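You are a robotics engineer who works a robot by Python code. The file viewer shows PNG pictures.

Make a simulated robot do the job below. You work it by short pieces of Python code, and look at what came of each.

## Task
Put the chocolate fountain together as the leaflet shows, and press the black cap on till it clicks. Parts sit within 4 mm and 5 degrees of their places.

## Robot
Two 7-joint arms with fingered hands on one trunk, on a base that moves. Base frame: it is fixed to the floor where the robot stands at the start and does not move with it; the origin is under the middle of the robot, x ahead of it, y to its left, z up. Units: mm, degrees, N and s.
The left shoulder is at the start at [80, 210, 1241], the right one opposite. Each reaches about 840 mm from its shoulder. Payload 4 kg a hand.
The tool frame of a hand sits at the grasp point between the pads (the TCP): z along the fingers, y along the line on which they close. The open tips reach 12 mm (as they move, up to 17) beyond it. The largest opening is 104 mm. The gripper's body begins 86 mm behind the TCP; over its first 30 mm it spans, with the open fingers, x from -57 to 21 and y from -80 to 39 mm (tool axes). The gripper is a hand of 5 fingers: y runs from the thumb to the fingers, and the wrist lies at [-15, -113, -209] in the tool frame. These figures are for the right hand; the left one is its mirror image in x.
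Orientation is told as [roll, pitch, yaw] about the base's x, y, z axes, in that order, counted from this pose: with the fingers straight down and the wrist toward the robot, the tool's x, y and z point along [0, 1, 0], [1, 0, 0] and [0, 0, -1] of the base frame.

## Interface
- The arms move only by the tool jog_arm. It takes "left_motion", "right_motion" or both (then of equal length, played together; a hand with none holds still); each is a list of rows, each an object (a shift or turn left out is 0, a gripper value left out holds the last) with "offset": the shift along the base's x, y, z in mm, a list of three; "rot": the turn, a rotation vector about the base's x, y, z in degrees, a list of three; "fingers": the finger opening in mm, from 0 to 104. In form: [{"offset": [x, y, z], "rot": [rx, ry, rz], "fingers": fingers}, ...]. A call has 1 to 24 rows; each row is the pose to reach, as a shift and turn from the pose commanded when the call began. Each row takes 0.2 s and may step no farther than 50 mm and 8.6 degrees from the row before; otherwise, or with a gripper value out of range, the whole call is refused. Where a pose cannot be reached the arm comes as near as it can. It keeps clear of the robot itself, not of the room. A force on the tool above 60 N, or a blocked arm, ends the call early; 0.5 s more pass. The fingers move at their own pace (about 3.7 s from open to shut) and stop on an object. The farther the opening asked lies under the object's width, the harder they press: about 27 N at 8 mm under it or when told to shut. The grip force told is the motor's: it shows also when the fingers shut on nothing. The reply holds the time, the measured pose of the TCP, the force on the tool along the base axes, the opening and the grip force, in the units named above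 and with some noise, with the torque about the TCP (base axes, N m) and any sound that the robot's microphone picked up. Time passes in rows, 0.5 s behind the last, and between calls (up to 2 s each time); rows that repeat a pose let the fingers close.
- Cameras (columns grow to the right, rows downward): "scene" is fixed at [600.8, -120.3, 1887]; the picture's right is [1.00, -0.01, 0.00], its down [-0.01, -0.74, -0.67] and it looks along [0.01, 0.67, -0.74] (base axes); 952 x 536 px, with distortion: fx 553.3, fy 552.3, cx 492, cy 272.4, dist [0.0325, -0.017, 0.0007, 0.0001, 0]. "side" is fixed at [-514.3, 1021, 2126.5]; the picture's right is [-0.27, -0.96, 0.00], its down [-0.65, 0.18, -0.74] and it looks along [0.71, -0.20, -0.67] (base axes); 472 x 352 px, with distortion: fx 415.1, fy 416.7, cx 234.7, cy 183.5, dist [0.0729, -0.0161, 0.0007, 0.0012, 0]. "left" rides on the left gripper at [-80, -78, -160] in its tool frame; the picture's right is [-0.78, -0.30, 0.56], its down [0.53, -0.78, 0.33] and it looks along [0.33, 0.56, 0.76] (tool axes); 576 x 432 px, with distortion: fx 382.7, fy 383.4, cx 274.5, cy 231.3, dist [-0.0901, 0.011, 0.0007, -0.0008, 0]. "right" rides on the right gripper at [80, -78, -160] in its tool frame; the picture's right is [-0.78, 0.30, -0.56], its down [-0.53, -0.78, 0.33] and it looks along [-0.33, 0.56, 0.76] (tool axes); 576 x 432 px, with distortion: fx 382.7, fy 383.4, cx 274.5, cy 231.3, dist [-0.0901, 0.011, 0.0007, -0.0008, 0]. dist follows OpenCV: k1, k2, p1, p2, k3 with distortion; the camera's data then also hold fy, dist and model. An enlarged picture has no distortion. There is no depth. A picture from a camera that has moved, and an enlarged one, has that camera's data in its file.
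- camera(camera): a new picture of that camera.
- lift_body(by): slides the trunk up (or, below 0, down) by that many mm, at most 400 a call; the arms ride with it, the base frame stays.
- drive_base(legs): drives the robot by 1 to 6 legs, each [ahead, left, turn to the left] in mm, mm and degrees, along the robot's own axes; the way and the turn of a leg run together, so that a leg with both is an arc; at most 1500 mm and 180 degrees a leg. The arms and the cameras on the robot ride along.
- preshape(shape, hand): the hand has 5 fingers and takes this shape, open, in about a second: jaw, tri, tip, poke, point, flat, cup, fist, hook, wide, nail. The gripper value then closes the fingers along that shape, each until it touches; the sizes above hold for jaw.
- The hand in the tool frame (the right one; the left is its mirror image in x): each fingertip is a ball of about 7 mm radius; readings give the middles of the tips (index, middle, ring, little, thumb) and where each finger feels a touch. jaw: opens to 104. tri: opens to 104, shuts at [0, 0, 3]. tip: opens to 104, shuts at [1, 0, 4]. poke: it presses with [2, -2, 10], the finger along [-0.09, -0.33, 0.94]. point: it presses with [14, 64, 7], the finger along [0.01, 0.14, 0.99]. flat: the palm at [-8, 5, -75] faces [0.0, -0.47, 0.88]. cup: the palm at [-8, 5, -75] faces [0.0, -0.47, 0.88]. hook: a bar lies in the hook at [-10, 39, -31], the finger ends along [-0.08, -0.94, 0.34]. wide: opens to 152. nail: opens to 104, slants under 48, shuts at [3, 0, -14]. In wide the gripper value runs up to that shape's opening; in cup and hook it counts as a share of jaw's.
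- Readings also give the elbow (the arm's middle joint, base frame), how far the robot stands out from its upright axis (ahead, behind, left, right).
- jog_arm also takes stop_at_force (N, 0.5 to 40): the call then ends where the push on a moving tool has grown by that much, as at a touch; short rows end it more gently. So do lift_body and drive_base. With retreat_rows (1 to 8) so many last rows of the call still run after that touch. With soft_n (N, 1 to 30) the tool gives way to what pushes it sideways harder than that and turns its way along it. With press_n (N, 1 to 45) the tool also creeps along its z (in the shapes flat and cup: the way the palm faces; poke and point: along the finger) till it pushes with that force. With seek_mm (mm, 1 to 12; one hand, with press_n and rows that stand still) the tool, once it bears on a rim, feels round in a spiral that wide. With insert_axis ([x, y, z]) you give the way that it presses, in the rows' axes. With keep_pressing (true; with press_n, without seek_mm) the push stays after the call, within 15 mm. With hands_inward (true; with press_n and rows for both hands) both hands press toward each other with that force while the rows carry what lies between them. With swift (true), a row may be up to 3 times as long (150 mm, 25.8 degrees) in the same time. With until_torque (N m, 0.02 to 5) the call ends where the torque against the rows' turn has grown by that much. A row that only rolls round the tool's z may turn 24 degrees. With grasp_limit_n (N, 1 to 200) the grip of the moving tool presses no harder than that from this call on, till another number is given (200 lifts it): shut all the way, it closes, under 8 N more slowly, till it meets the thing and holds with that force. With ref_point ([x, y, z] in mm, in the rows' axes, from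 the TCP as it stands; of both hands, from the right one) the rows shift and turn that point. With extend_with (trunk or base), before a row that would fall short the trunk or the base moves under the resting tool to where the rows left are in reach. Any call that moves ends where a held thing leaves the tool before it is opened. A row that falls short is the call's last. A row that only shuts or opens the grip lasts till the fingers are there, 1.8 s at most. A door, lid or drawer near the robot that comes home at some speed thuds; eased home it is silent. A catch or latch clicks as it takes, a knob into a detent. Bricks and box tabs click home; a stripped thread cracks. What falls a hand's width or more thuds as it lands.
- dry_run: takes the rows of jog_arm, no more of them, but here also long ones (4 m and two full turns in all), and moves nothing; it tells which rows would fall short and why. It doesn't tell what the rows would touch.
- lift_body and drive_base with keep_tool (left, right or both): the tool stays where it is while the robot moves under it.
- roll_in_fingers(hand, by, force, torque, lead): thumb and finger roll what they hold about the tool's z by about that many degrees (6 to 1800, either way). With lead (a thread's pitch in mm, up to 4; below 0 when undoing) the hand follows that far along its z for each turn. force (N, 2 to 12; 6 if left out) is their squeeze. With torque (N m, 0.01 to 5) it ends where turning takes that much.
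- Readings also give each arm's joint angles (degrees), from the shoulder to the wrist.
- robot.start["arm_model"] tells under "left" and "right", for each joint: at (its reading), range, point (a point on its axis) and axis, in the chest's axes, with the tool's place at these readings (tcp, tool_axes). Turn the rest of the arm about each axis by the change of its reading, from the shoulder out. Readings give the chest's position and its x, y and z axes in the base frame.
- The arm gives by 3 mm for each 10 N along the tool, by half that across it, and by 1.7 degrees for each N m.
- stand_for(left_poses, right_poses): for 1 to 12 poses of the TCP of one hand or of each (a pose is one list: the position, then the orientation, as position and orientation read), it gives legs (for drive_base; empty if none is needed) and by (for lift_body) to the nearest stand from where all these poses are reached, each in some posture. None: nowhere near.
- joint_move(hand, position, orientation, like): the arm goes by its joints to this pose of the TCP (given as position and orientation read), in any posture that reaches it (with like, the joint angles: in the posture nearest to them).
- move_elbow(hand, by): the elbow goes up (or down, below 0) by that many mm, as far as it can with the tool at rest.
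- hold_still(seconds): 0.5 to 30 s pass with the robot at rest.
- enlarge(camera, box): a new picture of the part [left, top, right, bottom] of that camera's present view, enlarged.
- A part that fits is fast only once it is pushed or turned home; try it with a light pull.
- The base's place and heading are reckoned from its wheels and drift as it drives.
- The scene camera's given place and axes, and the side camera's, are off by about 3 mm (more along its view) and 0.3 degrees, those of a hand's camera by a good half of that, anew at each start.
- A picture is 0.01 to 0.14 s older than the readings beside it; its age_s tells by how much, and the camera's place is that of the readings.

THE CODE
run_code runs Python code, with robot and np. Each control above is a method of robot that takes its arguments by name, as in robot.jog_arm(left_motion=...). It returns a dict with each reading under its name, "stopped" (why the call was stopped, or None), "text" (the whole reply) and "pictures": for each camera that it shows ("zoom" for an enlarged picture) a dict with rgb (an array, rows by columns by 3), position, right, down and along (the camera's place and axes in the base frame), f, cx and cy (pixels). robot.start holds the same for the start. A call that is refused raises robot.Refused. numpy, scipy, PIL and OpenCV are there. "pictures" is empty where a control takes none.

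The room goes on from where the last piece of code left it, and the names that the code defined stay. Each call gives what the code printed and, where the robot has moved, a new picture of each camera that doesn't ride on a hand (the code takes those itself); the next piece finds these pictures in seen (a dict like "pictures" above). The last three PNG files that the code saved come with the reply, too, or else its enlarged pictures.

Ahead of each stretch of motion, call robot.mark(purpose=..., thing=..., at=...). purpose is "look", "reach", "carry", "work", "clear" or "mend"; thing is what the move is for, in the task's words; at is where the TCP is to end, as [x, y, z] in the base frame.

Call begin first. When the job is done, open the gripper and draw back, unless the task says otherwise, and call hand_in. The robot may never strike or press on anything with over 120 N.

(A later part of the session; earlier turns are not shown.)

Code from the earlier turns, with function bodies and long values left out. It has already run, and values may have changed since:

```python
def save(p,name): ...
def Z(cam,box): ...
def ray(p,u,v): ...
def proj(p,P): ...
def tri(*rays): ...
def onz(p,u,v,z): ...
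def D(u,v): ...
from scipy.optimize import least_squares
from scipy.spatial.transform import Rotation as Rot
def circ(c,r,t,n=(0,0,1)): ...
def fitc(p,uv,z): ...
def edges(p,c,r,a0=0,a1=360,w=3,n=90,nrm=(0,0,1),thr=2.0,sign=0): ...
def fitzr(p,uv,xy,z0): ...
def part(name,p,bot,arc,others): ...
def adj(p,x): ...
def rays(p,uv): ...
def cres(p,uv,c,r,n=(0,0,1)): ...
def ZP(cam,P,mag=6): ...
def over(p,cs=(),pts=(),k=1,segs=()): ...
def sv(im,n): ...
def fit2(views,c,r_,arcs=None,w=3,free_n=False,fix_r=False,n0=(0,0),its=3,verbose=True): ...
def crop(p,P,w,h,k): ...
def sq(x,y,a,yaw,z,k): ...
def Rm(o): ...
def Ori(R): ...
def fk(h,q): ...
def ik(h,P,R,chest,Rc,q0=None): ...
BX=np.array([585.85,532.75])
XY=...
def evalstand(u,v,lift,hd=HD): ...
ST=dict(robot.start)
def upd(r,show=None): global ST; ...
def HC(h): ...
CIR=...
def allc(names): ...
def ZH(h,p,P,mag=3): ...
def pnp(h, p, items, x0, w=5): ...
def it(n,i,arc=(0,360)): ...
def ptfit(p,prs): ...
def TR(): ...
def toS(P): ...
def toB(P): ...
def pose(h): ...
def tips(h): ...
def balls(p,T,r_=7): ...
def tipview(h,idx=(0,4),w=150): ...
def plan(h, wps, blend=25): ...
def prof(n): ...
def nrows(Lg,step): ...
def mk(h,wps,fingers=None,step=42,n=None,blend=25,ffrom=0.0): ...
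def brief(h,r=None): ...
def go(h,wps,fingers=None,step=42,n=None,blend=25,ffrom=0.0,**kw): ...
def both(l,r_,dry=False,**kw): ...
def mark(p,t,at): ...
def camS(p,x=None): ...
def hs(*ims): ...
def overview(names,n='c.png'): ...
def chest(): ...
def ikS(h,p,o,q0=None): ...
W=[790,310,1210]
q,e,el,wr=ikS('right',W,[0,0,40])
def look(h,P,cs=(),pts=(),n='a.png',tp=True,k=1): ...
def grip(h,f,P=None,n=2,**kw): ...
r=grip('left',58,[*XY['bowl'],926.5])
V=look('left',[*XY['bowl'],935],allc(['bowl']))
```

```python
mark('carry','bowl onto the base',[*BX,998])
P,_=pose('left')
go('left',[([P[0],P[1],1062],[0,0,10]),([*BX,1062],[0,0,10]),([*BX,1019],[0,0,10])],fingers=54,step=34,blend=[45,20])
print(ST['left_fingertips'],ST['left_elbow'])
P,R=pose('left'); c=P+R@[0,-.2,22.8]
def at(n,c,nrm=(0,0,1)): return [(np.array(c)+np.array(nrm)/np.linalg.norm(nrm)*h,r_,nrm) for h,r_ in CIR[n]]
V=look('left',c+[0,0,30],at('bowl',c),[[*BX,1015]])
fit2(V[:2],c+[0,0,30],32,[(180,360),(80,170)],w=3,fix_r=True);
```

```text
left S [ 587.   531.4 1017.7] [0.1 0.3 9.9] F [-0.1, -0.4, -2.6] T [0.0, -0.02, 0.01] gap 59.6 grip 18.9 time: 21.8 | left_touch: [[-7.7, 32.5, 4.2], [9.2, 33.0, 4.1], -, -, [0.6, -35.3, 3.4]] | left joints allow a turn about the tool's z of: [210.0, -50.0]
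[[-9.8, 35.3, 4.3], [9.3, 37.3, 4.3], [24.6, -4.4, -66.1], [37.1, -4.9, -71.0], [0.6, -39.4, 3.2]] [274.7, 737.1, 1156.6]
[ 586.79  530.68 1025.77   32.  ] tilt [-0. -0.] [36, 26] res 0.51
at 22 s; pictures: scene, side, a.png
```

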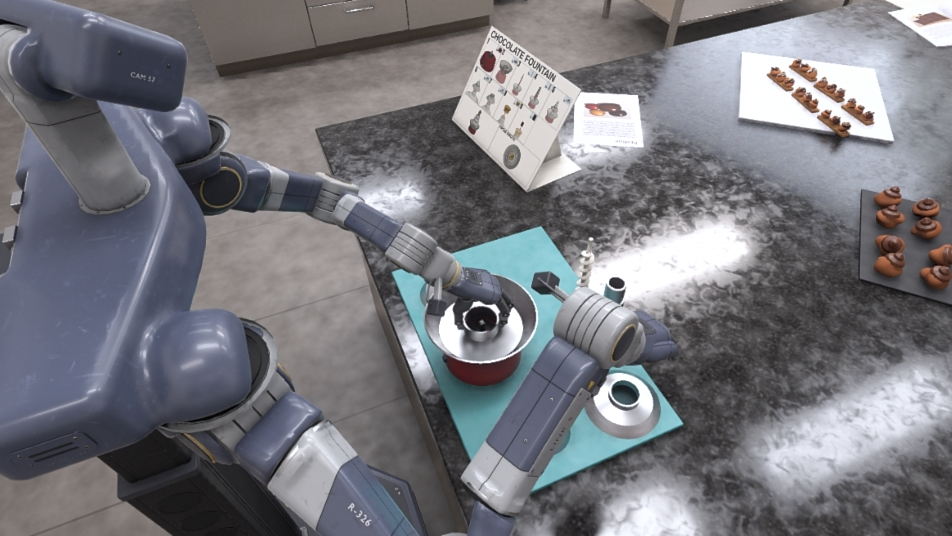

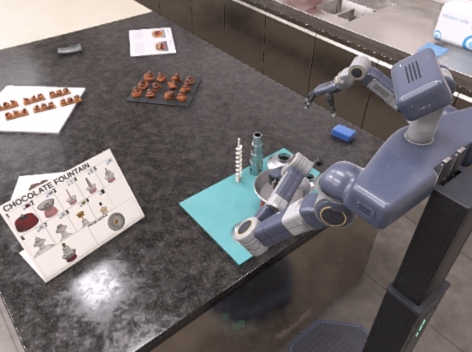

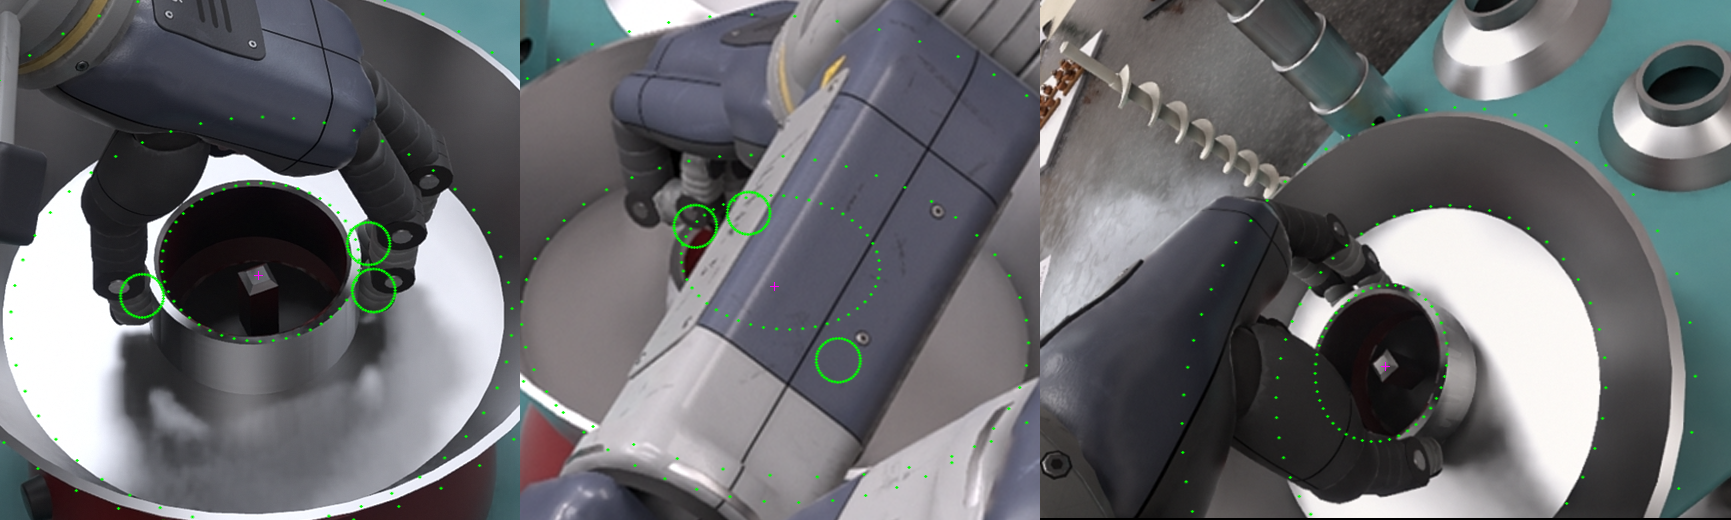

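```python
E=edges(V[0],c+[-1.5,0,30],32,170,370,w=6,sign=1); q,e=fitc(V[0],E,c[2]+30); print(q,e)
E=edges(V[0],c+[-1.5,0,3],82.7,130,220,w=8,sign=-1); E=np.r_[E,edges(V[0],c+[-1.5,0,3],82.7,-40,20,w=8,sign=-1)]; q2,e=fitc(V[0],E,c[2]+3); print(q2,e)
d=BX-(q[:2]+q2[:2])/2; print(d)
assert np.linalg.norm(d)<4
r=go('left',[([P[0]+d[0],P[1]+d[1],1012],None),([P[0]+d[0],P[1]+d[1],996],None)],step=5,blend=2,stop_at_force=6)
```

```text
[584.27832351 532.81088158  32.05440137] 1.3147374381851675
[584.01888613 532.66763469  82.6517905 ] 0.5242630225135744
[1.70139518 0.01074187]
left S [587.6 532.  998.1] [ 0.1  0.2 10. ] F [-0.3, 0.8, -2.7] T [0.03, -0.07, 0.01] gap 59.4 grip 18.5 time: 23.6 | left_touch: [[-8.0, 32.1, 3.8], [8.9, 33.9, 3.6], -, -, [0.4, -35.1, 2.7]] | left joints allow a turn about the tool's z of: [210.0, -60.0]
at 24 s; pictures: scene, side
```

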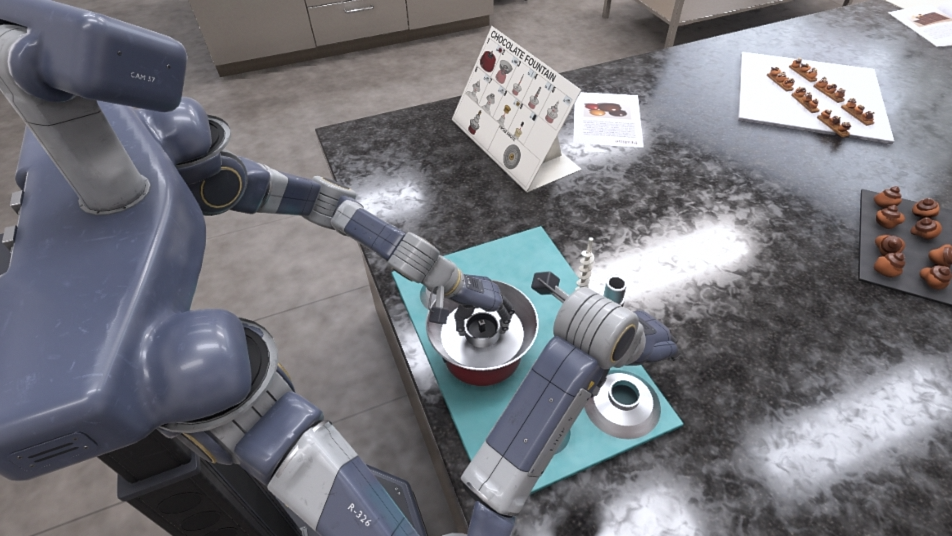

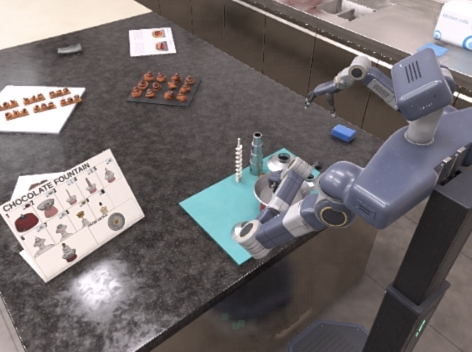

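```python
def rel(h,offs,fingers=None,**kw):
    rows=[{'offset':[float(v) for v in o],**({} if fingers is None else {'fingers':fingers})} for o in offs]
    r=upd(robot.jog_arm(**{h+'_motion':rows},**kw)); brief(h,r); return r
r=rel('left',[[0,0,-1.5],[0,0,-3],[0,0,-4]],stop_at_force=4)
V=look('left',[*BX,1005],at('bowl',[*BX,975]),[[*BX,1015]])
```

```text
left S [587.5 532.  997.9] [ 0.1  0.2 10. ] F [0.7, 0.0, -2.3] T [-0.02, -0.1, 0.0] gap 59.5 grip 18.0 time: 24.7 | left_touch: [[-7.9, 32.1, 4.5], [9.0, 33.7, 4.1], -, -, [-0.1, -34.7, 3.2]] | left joints allow a turn about the tool's z of: [210.0, -60.0] | stopped in row 3 (left hand): the force on the tool changed by as much as was asked; the commanded pose now lies on the row's line, as far along as the tool got
at 25 s; pictures: scene, side, a.png
```

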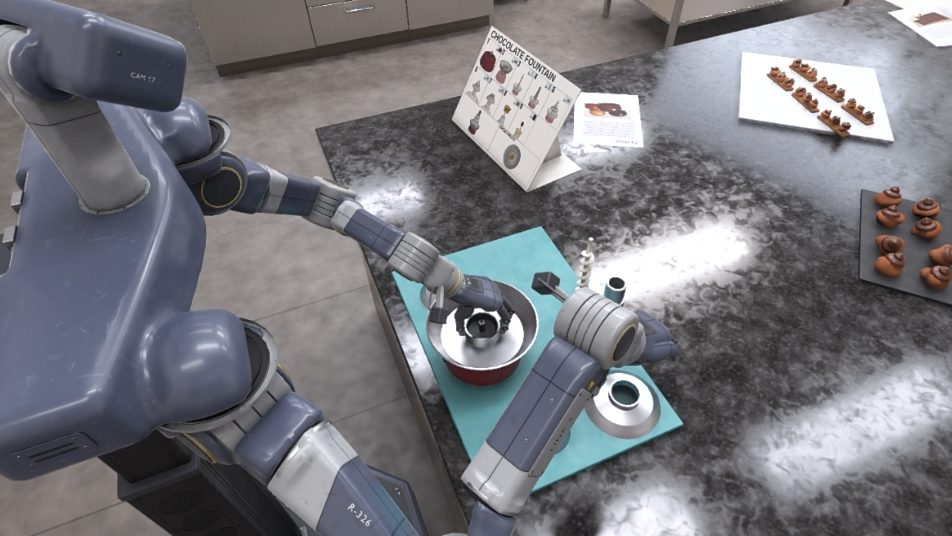

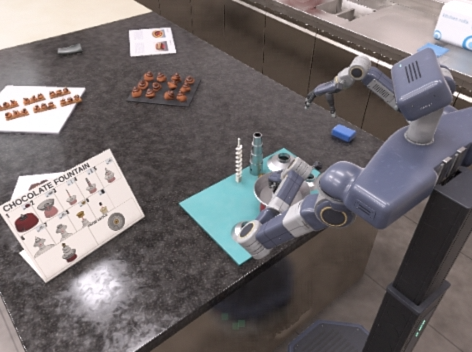

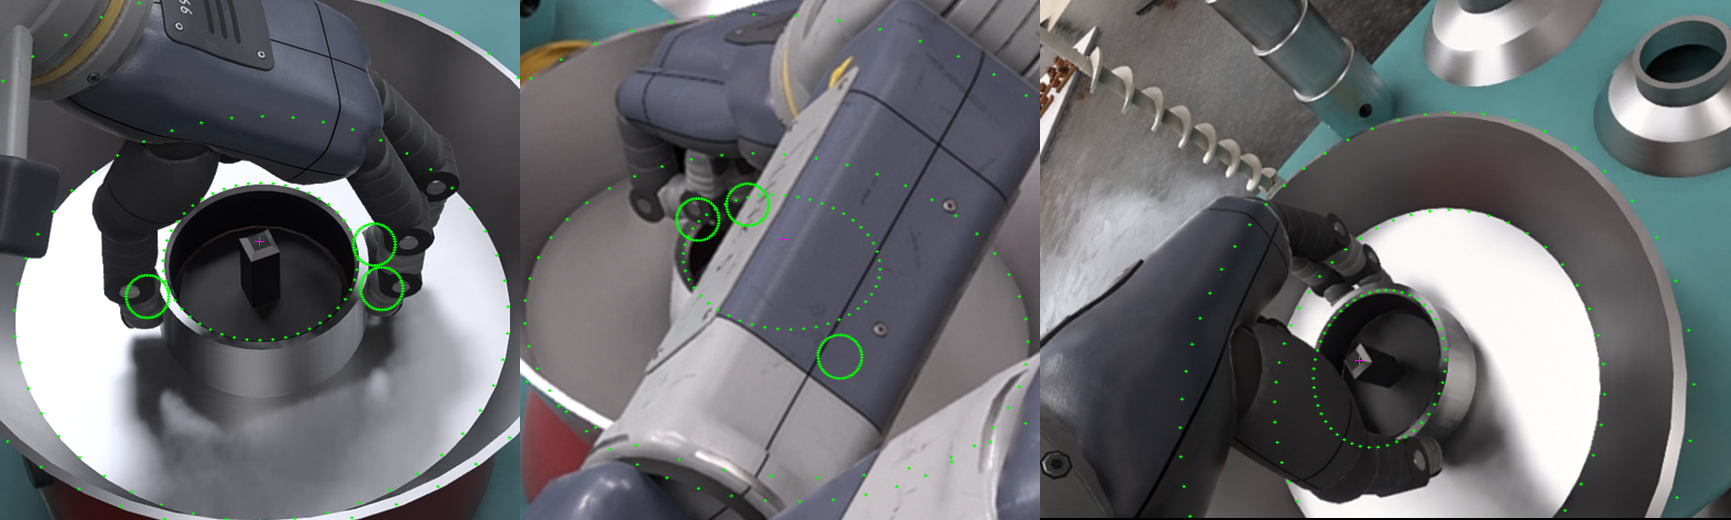

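```python
mark('clear','bowl',[620,550,1110])
grip('left',82,n=1)
P,_=pose('left')
go('left',[([P[0],P[1],1060],None),([620,550,1110],[0,0,10])],step=36,blend=25)
mark('reach','auger',[*XY['auger'],1122])
upd(robot.preshape(shape='tip',hand='left')); print(ST['left_fingertips'])
go('left',[([*(XY['auger']-[70,38]),1175],[0,0,10]),([*XY['auger'],1160],[0,0,10])],fingers=40,step=28,blend=50); print(ST['left_fingertips'])
V=[ZP('scene',[*BX,1000]),ZP('side',[*BX,1000])]
fit2(V,[*BX,1005],32,[(0,360),(80,260)],w=5,fix_r=True);fit2(V,[*BX,978],82.7,[(0,180),(-100,80)],w=5,fix_r=True)
V=look('left',[*XY['auger'],1140],[],[[*XY['auger'],1131.3],[*XY['auger'],1097.5]])
```

```text
left S [587.7 532.7 997.6] [0.1 0.3 9.9] F [0.2, 0.1, -0.3] T [0.05, 0.01, 0.01] gap 83.5 grip 0.1 time: 26.2 | left_mean force: [0.63, -0.09, 0.06] | right_mean force: [-0.22, -0.14, -0.15] | left joints allow a turn about the tool's z of: [210.0, -60.0]
[[-7.9, 47.6, 4.2], [9.0, 47.8, 4.3], [25.1, -5.9, -56.2], [37.0, -8.1, -64.6], [0.2, -49.0, 2.8]]
left S [ 621.   550.5 1111.2] [ 0.  0. 10.] F [-0.4, 0.5, 1.0] T [0.01, 0.0, -0.01] gap 83.4 grip 0.1 time: 28.0 | left joints allow a turn about the tool's z of: [200.0, -130.0]
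[[-1.2, 58.3, 2.2], [8.6, -3.0, -46.1], [25.4, -7.9, -54.9], [37.2, -9.6, -62.4], [-0.3, -58.7, 0.7]]
left S [ 799.8  644.8 1158.9] [ 0.  0. 10.] F [-1.4, 0.2, -0.6] T [-0.02, 0.0, -0.02] gap 39.3 grip 0.1 time: 32.1 | left joints allow a turn about the tool's z of: [50.0, -60.0]
[[-0.1, 26.4, 3.7], [9.4, -4.6, -46.7], [25.5, -6.9, -54.9], [35.8, -7.6, -61.7], [-0.7, -27.7, 3.0]]
[ 586.04  530.86 1006.75   32.  ] tilt [-0. -0.] [60, 22] res 0.1
[586.08 532.21 977.97  82.7 ] tilt [ 0. -0.] [60, 35] res 0.14
at 32 s; pictures: scene, side, a.png
```

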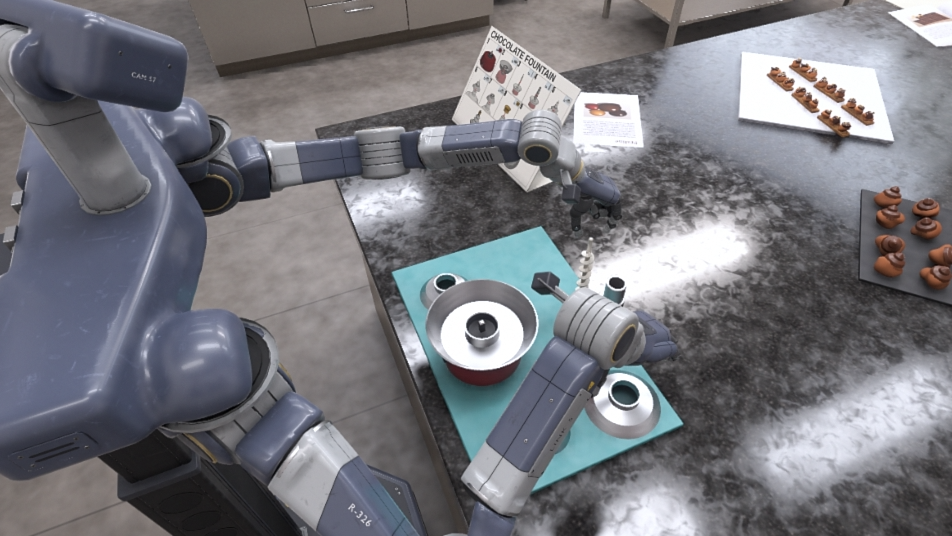

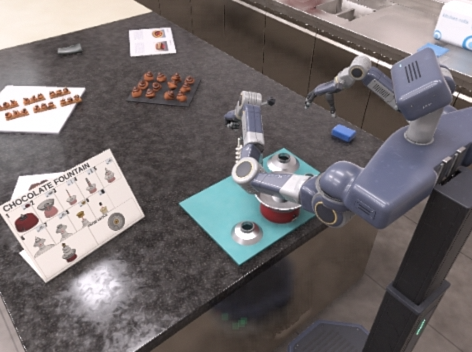

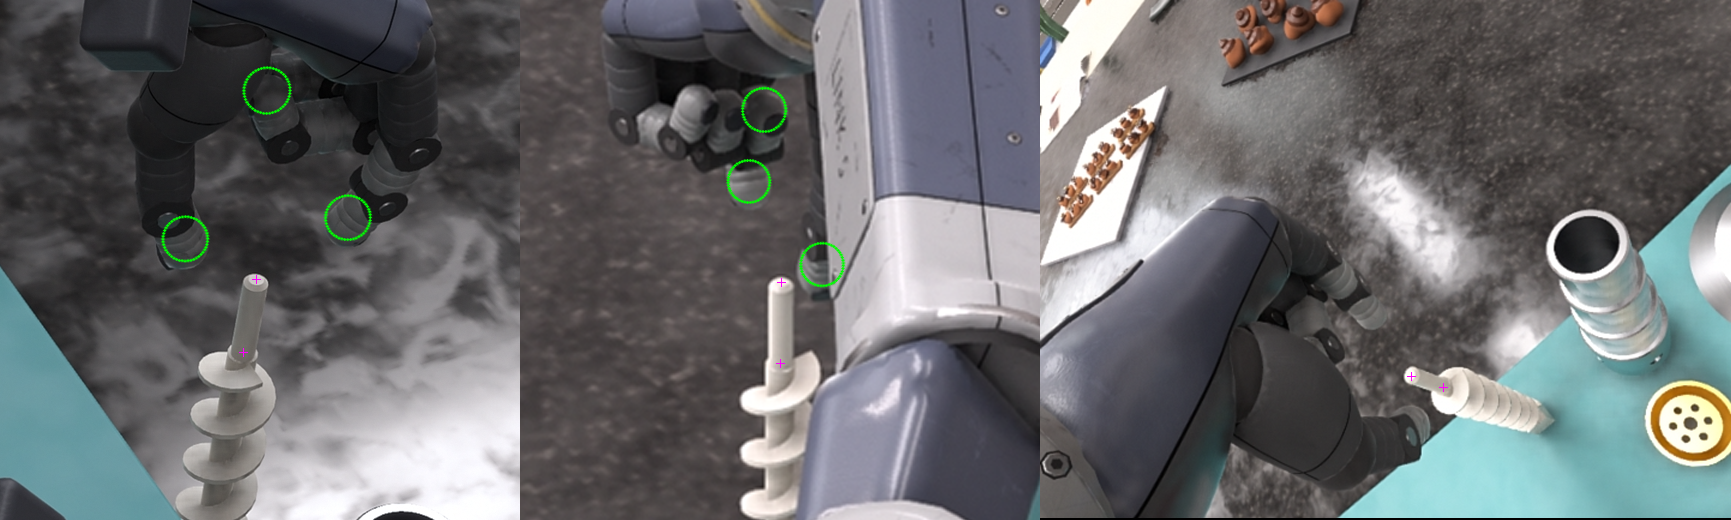

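```python
HUB=np.array([586.08,532.2])
go('left',[([*(XY['auger']+[.3,.2]),1120.5],[0,0,10])],fingers=20,step=14); print(ST['left_fingertips'])
V=look('left',[*XY['auger'],1120],[],[[*XY['auger'],1131.3],[*XY['auger'],1097.5]],k=2)
```

```text
left S [ 799.4  645.6 1120.4] [ 0.  0. 10.] F [-0.2, -0.3, 1.2] T [0.01, -0.02, 0.04] gap 17.7 grip 0.0 time: 33.5 | left joints allow a turn about the tool's z of: [50.0, -60.0]
[[-1.3, 12.9, 3.3], [9.4, -3.9, -47.4], [24.5, -6.8, -55.8], [35.8, -7.6, -61.7], [-0.1, -15.8, 1.5]]
at 34 s; pictures: scene, side, a.png
```

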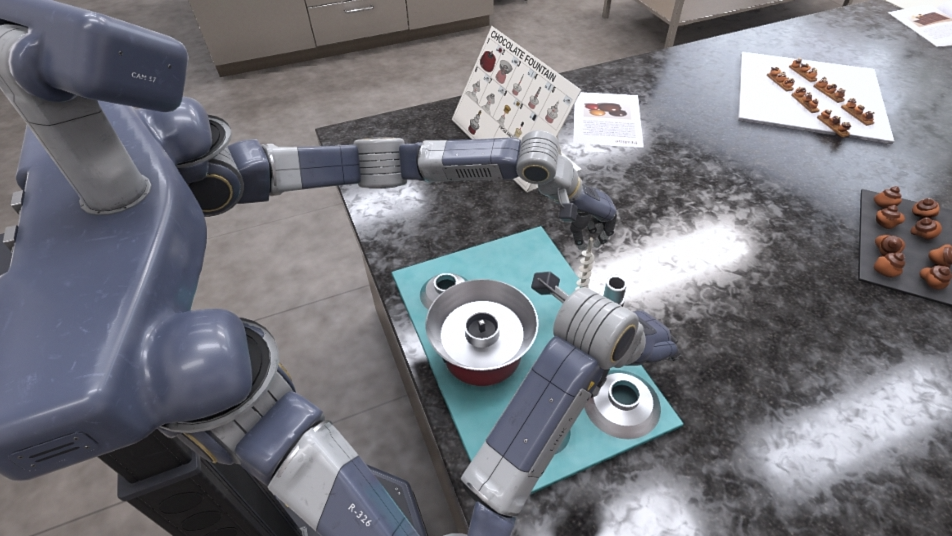

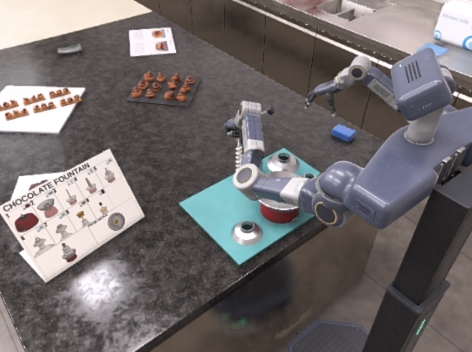

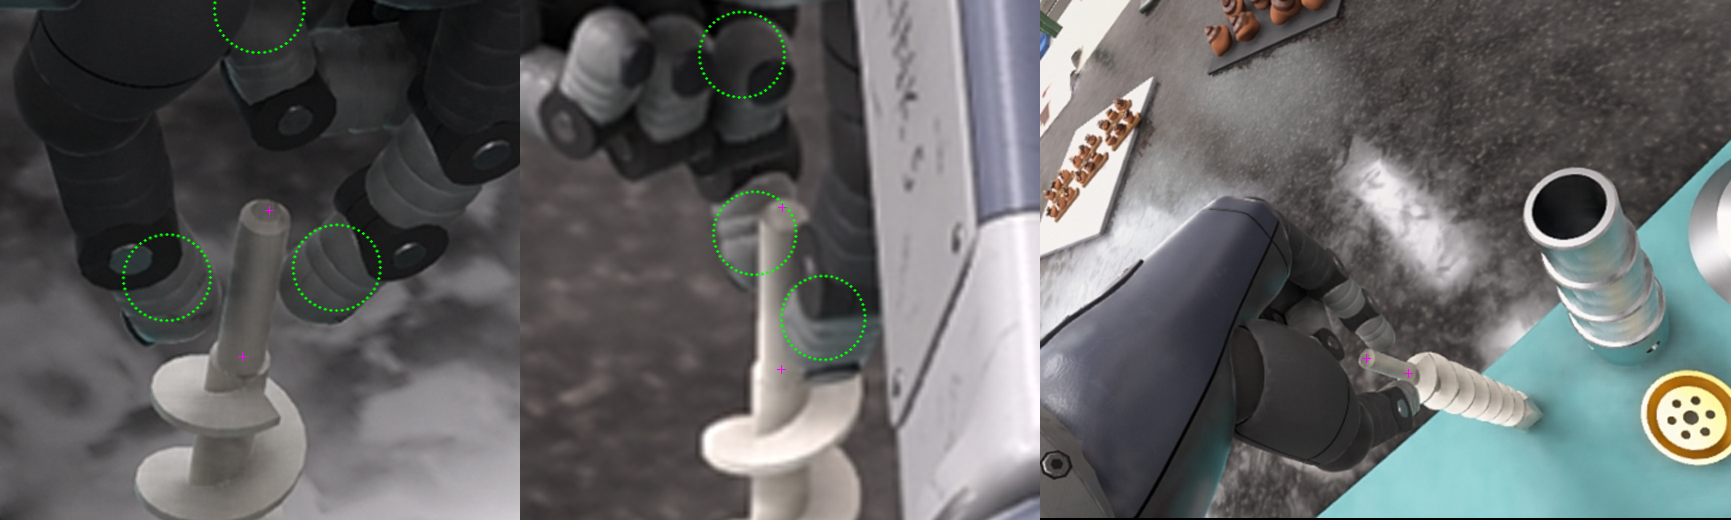

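```python
r=grip('left',0,n=2,grasp_limit_n=10)
V=look('left',[*XY['auger'],1120],[],[[*XY['auger'],1131.3],[*XY['auger'],1097.5]],k=2)
```

```text
left S [ 799.5  645.5 1120.5] [ 0.  -0.1 10. ] F [-0.3, 0.0, -0.7] T [0.0, -0.05, -0.02] gap 4.1 grip 10.1 time: 35.6 | left_mean force: [0.01, -0.04, -0.04] | left_touch: [[-1.2, 3.6, 3.8], -, -, -, [0.3, -3.0, 3.1]] | right_mean force: [0.23, -0.19, 0.02] | left joints allow a turn about the tool's z of: [50.0, -60.0]
[[-1.8, 7.5, 3.1], [9.5, -2.6, -55.2], [25.4, -7.1, -61.8], [36.0, -7.2, -68.1], [-0.5, -8.6, 2.8]]
at 36 s; pictures: scene, side, a.png
```

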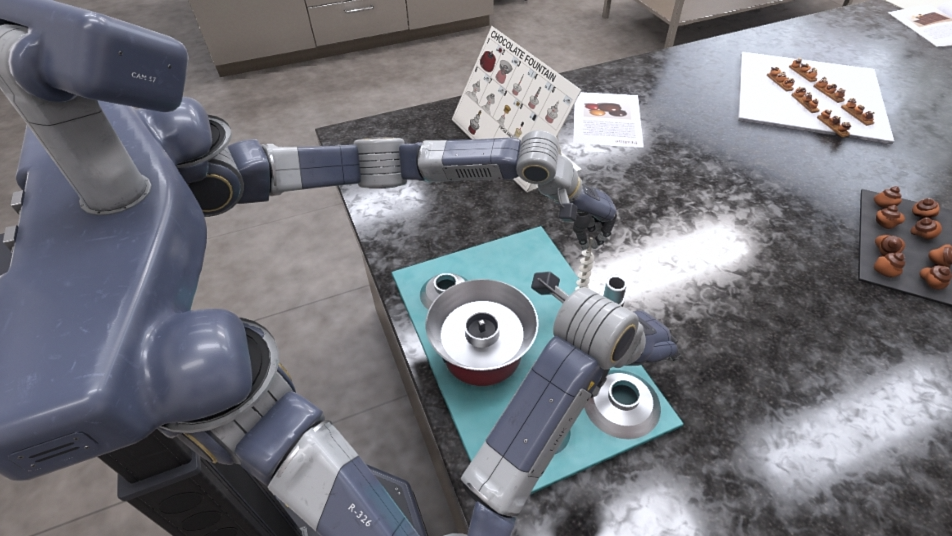

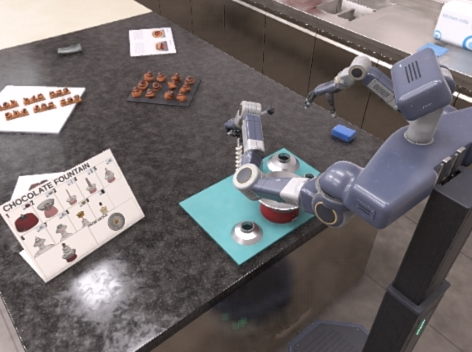

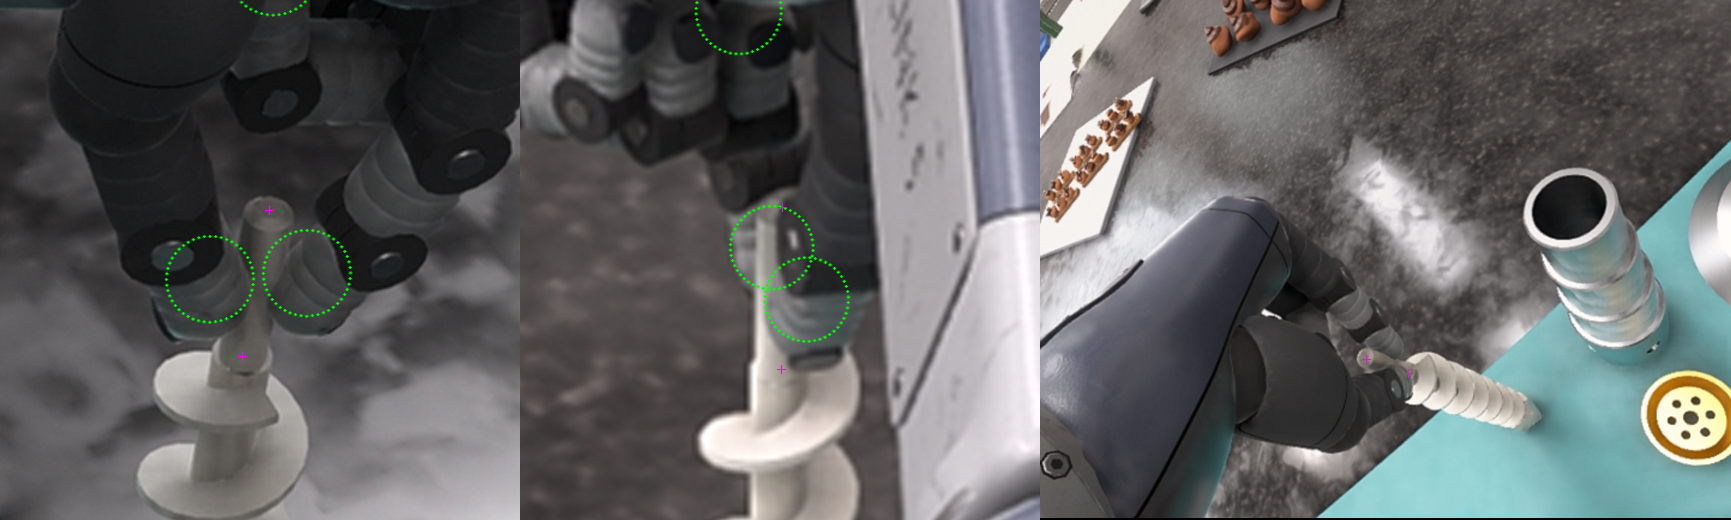

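```python
mark('carry','auger onto the square shaft',[*BX,1203])
P,_=pose('left')
go('left',[([P[0],P[1],1262],None),([*BX,1262],None),([*BX,1241],None)],step=26,blend=[60,16]); print(ST['left_fingertips'],ST['left_elbow'])
P,R=pose('left')
def box(c,yaw,a=19,h=30,Rr=np.eye(3)): return [np.array(c)+Rr@sq(0,0,a,yaw,z,k) for z in(0,h) for k in range(4)]
c=P+R@[0,0,215.5]
V=look('left',c,[],box(c,24.15)+[[*BX,1015]],k=2,tp=False)
```

```text
left S [ 584.6  533.3 1241.4] [ 0.  -0.1 10. ] F [-0.5, -0.3, -0.2] T [0.01, 0.0, -0.01] gap 3.8 grip 10.1 time: 39.5 | left_touch: [[-0.6, 3.9, 4.0], -, -, -, [1.4, -2.8, 3.4]] | left joints allow a turn about the tool's z of: [160.0, -70.0]
[[-1.4, 7.9, 3.9], [8.8, -2.6, -59.3], [24.5, -4.8, -64.6], [37.0, -6.2, -69.4], [-0.5, -8.6, 2.8]] [360.8, 771.4, 1329.6]
at 40 s; pictures: scene, side, a.png
```

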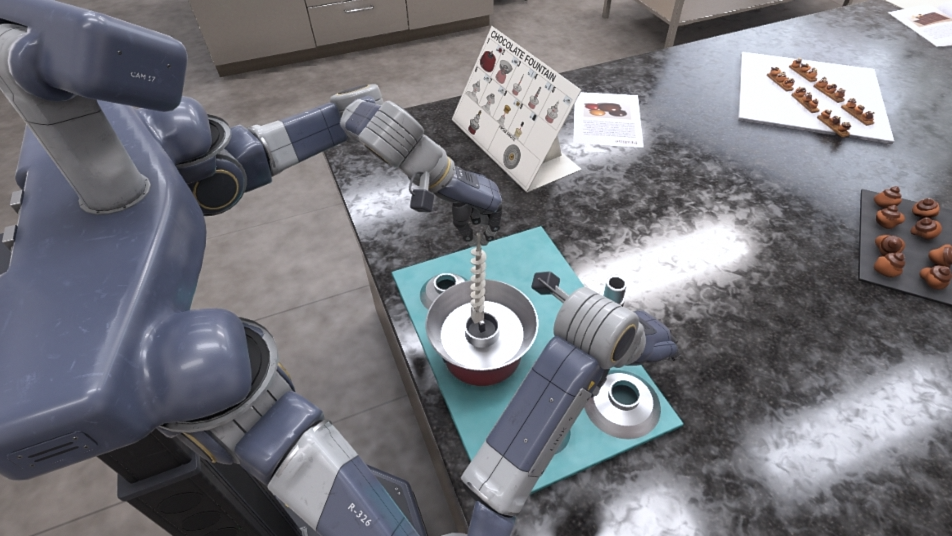

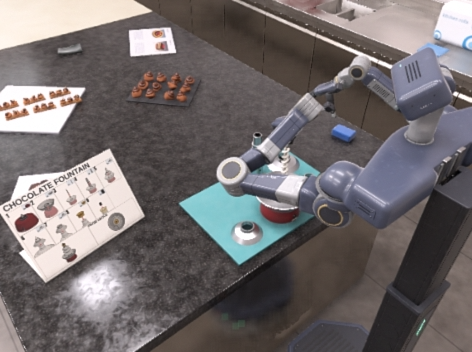

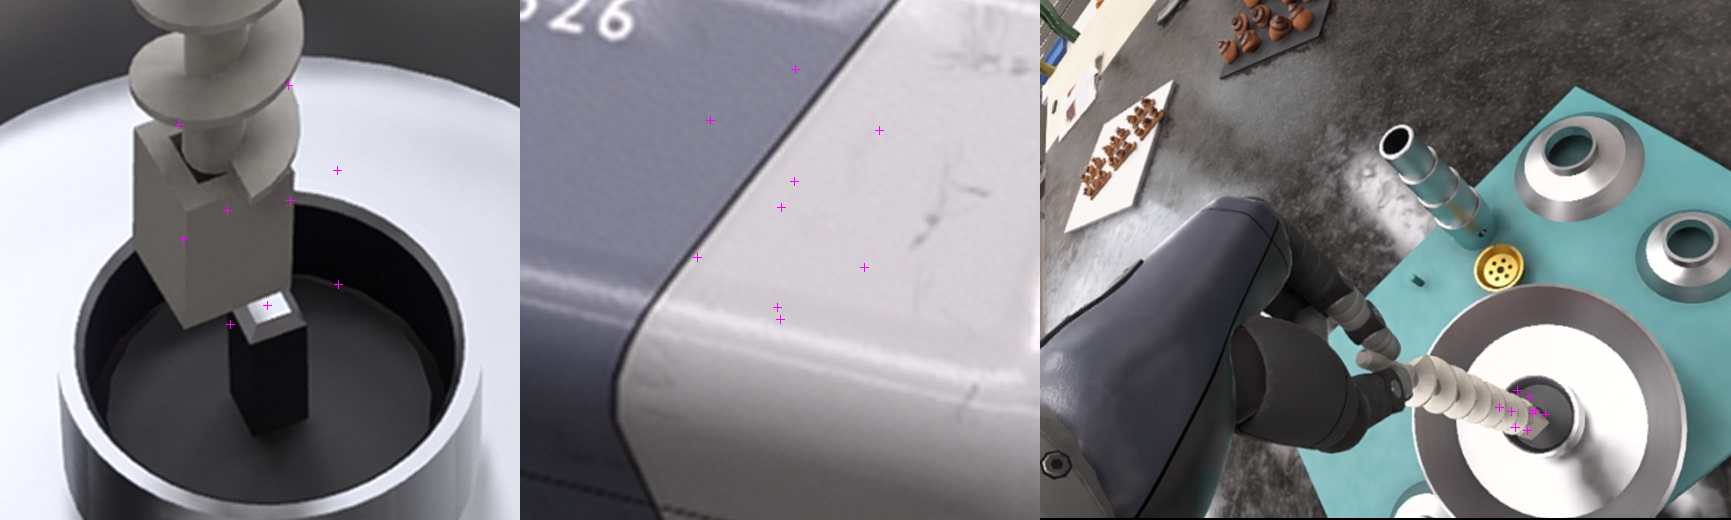

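```python
a=crop(V[0],c+[-7,0,15],150,150,4)
top=P+[0,0,11]; b=crop(ZP('scene',top),top+[0,0,-20],200,200,3)
zl=camS(ZH('left',V[2],c,6))
sv(hs(a['rgb'],np.clip(b['rgb']*1.6,0,255).astype(np.uint8),over(zl,[([*HUB,1005.1],32)],k=1.4)),'a.png')
```

```text
at 40 s; pictures: none, as the robot has not moved
```

View /workdir/runs/start0/a.png

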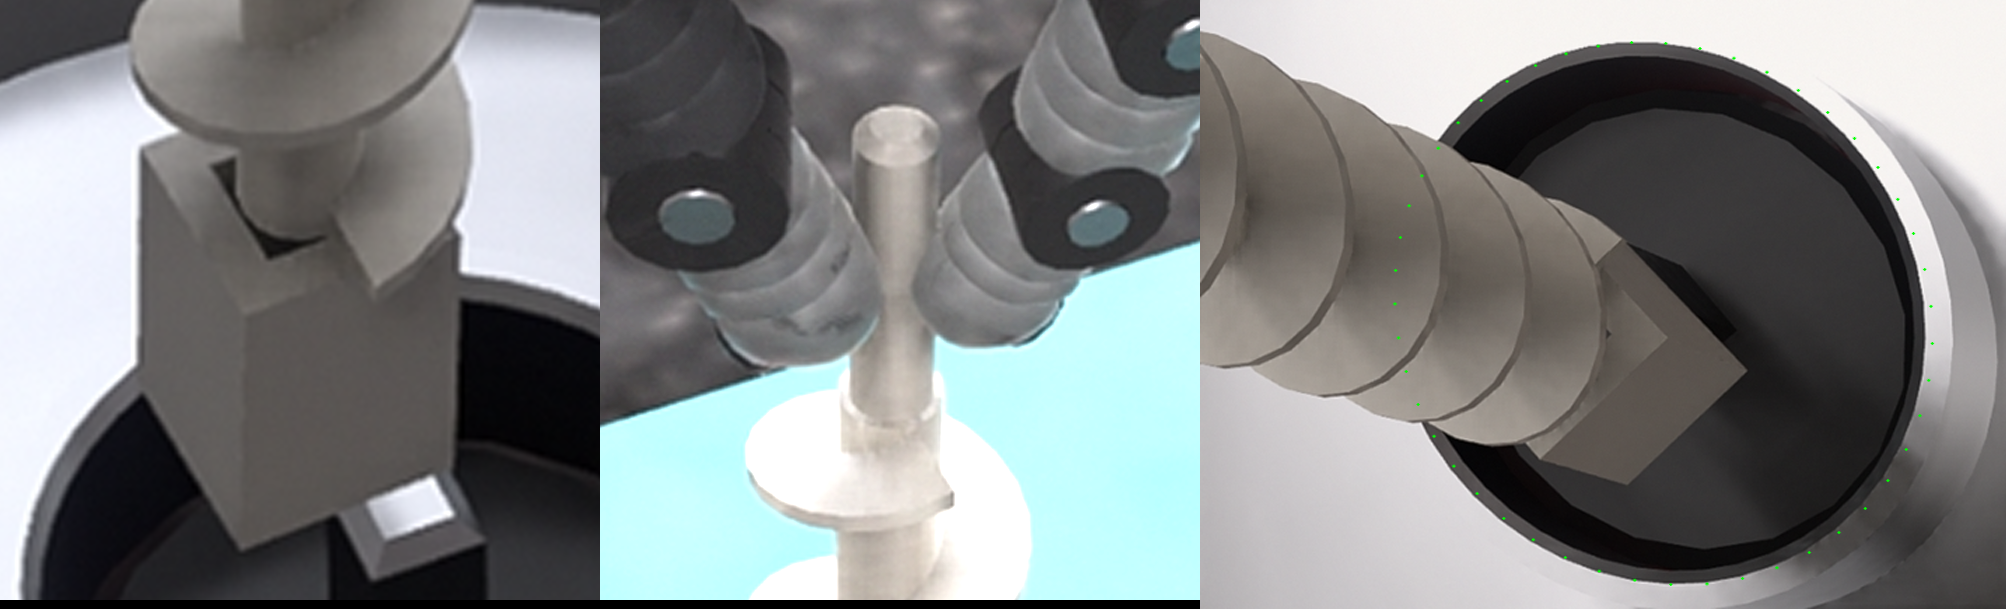

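```python
def fixcam(p,cs,w=8,arcs=None,sign=0):
    x=np.zeros(6)
    for ww in (w,3):
        Es=[edges(adj(p,x),c_,r_,*(arcs[i] if arcs else (0,360)),w=ww,n=60,sign=sign) for i,(c_,r_) in enumerate(cs)]
        f=least_squares(lambda y:np.r_[np.concatenate([cres(adj(p,y),E,*cr) for E,cr in zip(Es,cs)]),y[:3]/1.5,y[3:]/.2],x,loss='cauchy',f_scale=.5); x=f.x
    print('cam fix',x.round(2),np.median(abs(f.fun)).round(2)); return x
xl=fixcam(zl,[([*HUB,1005.1],32)],arcs=[(180,390)],sign=1); zl2=adj(zl,xl)
def Lp(u,v): return ((u-1200+.5)/1.4-.5,(v+.5)/1.4-.5)
ob=[(a,1,1,(140,152)),(a,2,1,(246,316)),(a,3,1,(458,232)),(a,1,0,(138,380)),(a,2,0,(242,551)),(a,3,0,(454,466)),
    (zl2,1,1,Lp(1539,458)),(zl2,2,1,Lp(1666,339)),(zl2,1,0,Lp(1627,485)),(zl2,2,0,Lp(1747,371)),(zl2,3,0,Lp(1622,238))]
def aR(q): return Rot.from_rotvec(np.radians([q[4],q[5],0])).as_matrix()
def res(q):
    return np.r_[np.concatenate([(proj(p,q[:3]+aR(q)@sq(0,0,19,q[3],30*l,k))[0]-uv)*(.25 if p is a else 1) for p,k,l,uv in ob]),(proj(b,q[:3]+aR(q)@[0,0,226.3])[0]-[296,129])/3,(q[2]-c[2])/1.]
f=least_squares(res,[*c,24,0,0]); print(f.x.round(2),f.fun.round(1)); QA=f.x; print('top',QA[:3]+aR(QA)@[0,0,226.3],P)
sv(over(zl2,[([*HUB,1005.1],32)],box(QA[:3],QA[3],Rr=aR(QA))+box([*BX,987.2],24,10,26),k=2),'a.png')
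```

```text
cam fix [-0.18 -0.59  0.23 -0.03  0.02 -0.  ] 0.1
[ 5.76970e+02  5.31320e+02  1.02722e+03  2.68300e+01 -8.10000e-01
  1.88000e+00] [-0.3 -0.8 -0.5  0.4  0.5  0.9 -0.2  0.6 -0.4 -0.1 -0.6  0.7  0.3  0.4
  0.4 -1.8 -1.2 -1.  -1.3 -1.   1.1  3.  -0.4 -0.5  1.3]
top [ 584.39789708  534.53465961 1253.37659952] [ 584.55937857  533.25925326 1241.4       ]
at 40 s; pictures: a.png
```

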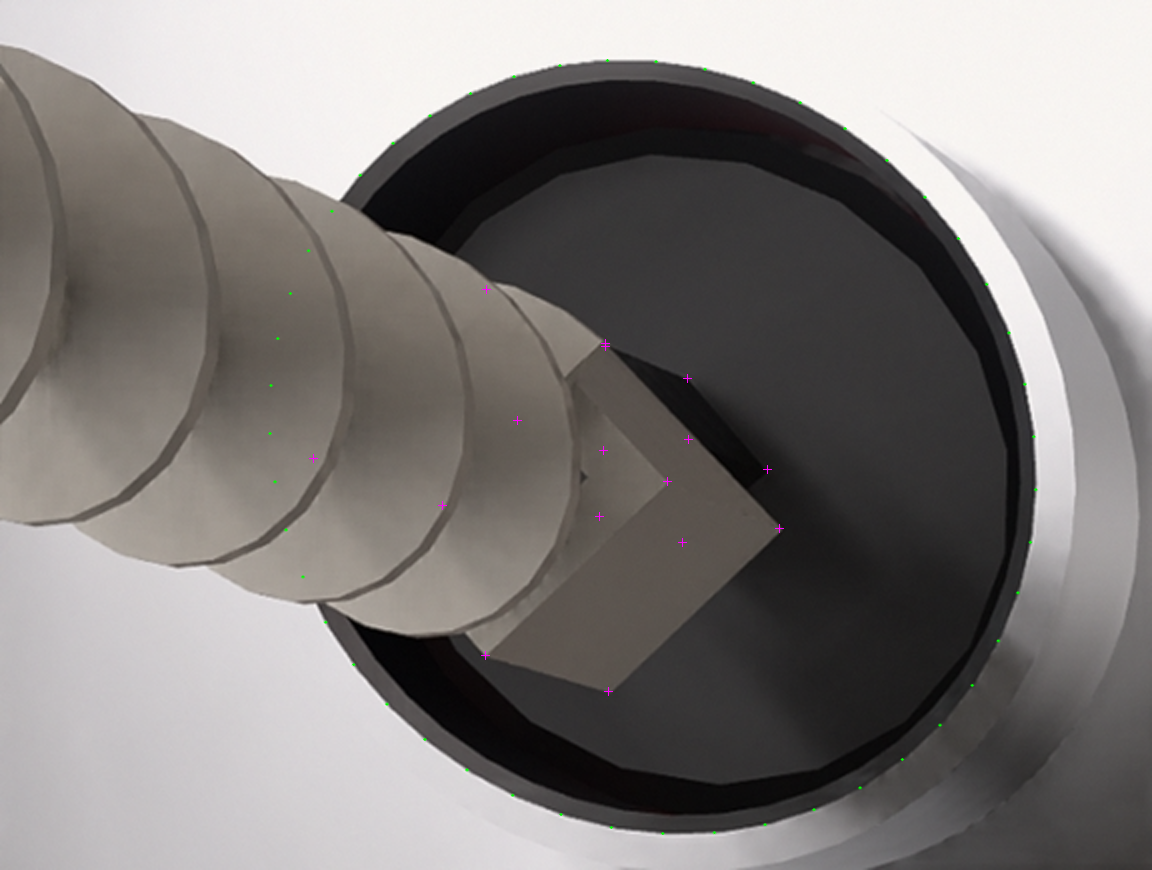

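```python
def corr(h,c_now,R_now,c_goal,R_goal=np.eye(3)):
    P,R=pose(h); dR=R_goal@R_now.T
    return np.array(c_goal)+dR@(P-np.array(c_now)), dR@R
Rz=lambda a_:Rot.from_euler('z',a_,degrees=True).as_matrix()
Pg,Rg=corr('left',QA[:3],aR(QA)@Rz(QA[3]),[*BX,1019],Rz(24)); print(Pg,Ori(Rg))
go('left',[(Pg,Rg)],n=4)
P,R=pose('left'); c=np.array([*BX,1019+P[2]-Pg[2]])
V=[ZP('scene',c)]; a=crop(V[0],c+[0,0,15],150,150,4)
zl=camS(ZH('left',camS(HC('left')),c,6)); zl2=adj(zl,fixcam(zl,[([*HUB,1005.1],32)],arcs=[(180,390)],sign=1))
sv(hs(over(a,[],box(c,24)),over(zl2,[([*HUB,1005.1],32)],box(c,24),k=2)),'a.png')
```

```text
[ 586.3497056   531.61873881 1233.31825488] [ 0.47341024 -2.09521762  7.20750644]
left S [ 586.4  531.5 1232.7] [ 0.5 -1.9  7. ] F [0.5, 0.3, 0.5] T [0.0, 0.04, 0.04] gap 3.8 grip 9.6 time: 40.6 | left_touch: [[0.2, 4.9, 3.6], -, -, -, [0.1, -2.8, 3.0]] | left joints allow a turn about the tool's z of: [170.0, -80.0]
cam fix [ 0.25 -0.   -0.27 -0.02 -0.01 -0.01] 0.31
at 41 s; pictures: scene, side, a.png
```

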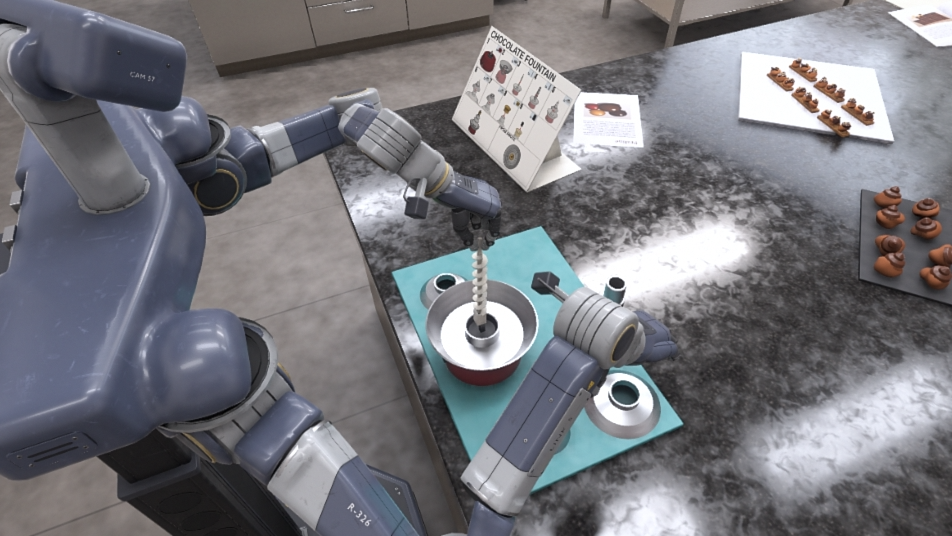

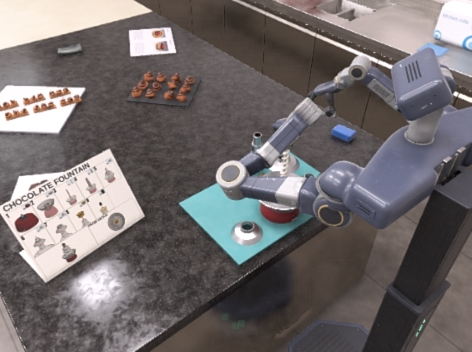

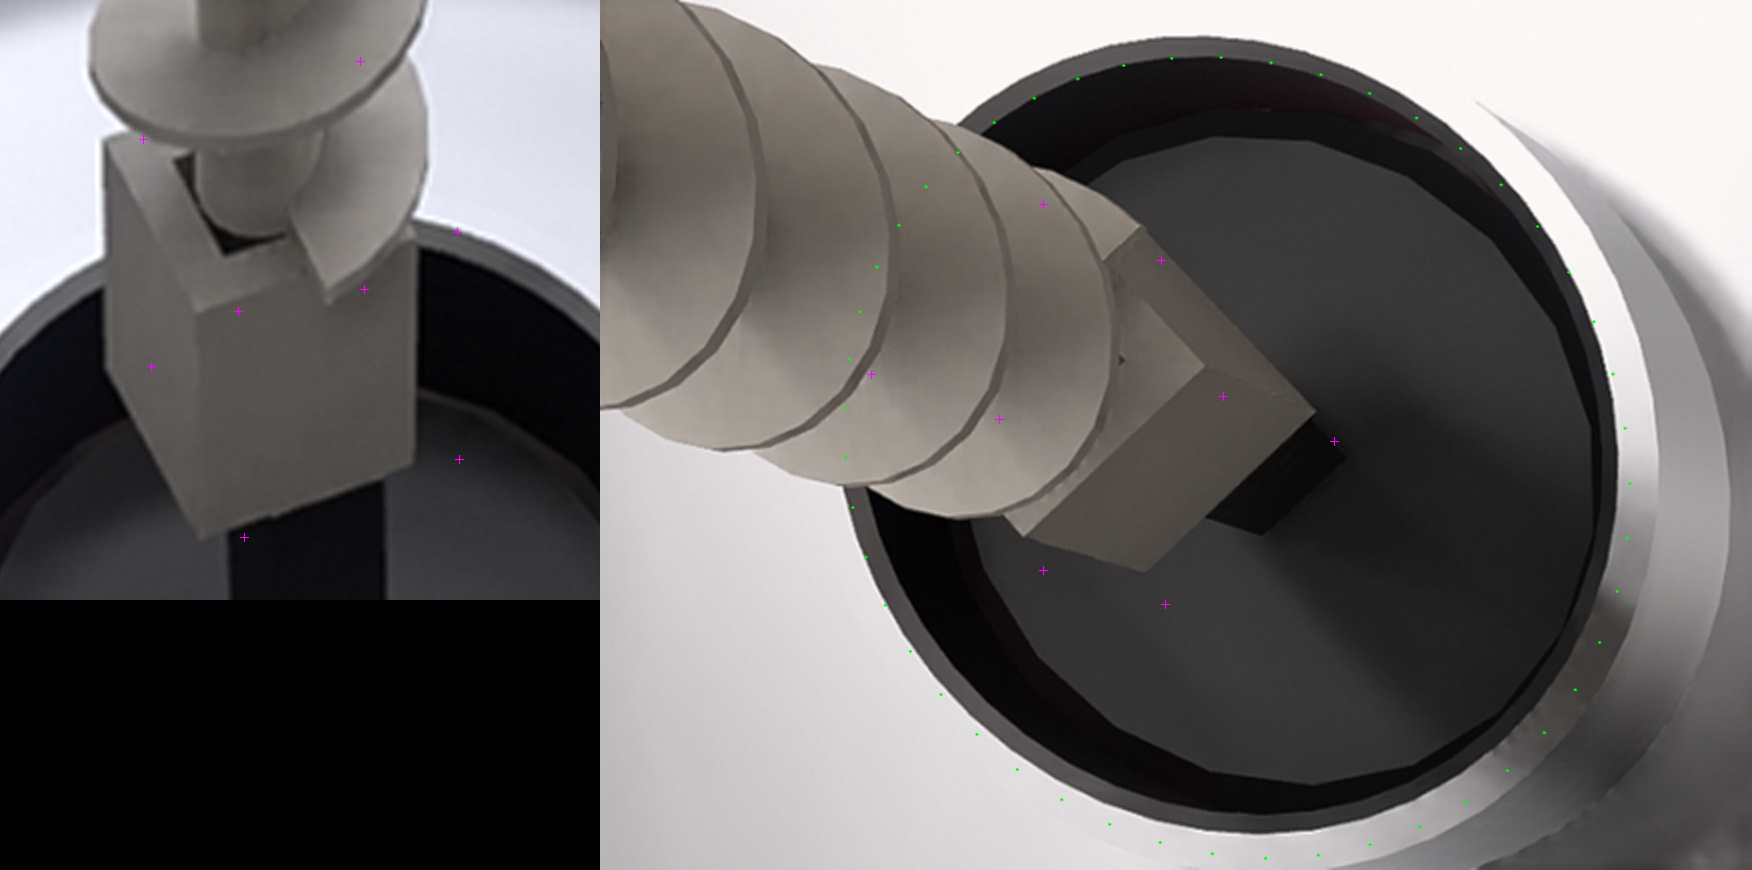

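```python
V=[ZP('scene',c)]; a=crop(V[0],c+[0,0,15],150,150,4)
zl=camS(ZH('left',camS(HC('left')),c,6))
sv(hs(over(a,[],box(c,24)),over(zl,[([*HUB,1005.1],32)],box(c,24)+box([*BX,987.2],24,10,26)[:4],k=2)),'b.png'); print(V[0]['age_s'])
```

```text
0.11
at 41 s; pictures: b.png
```

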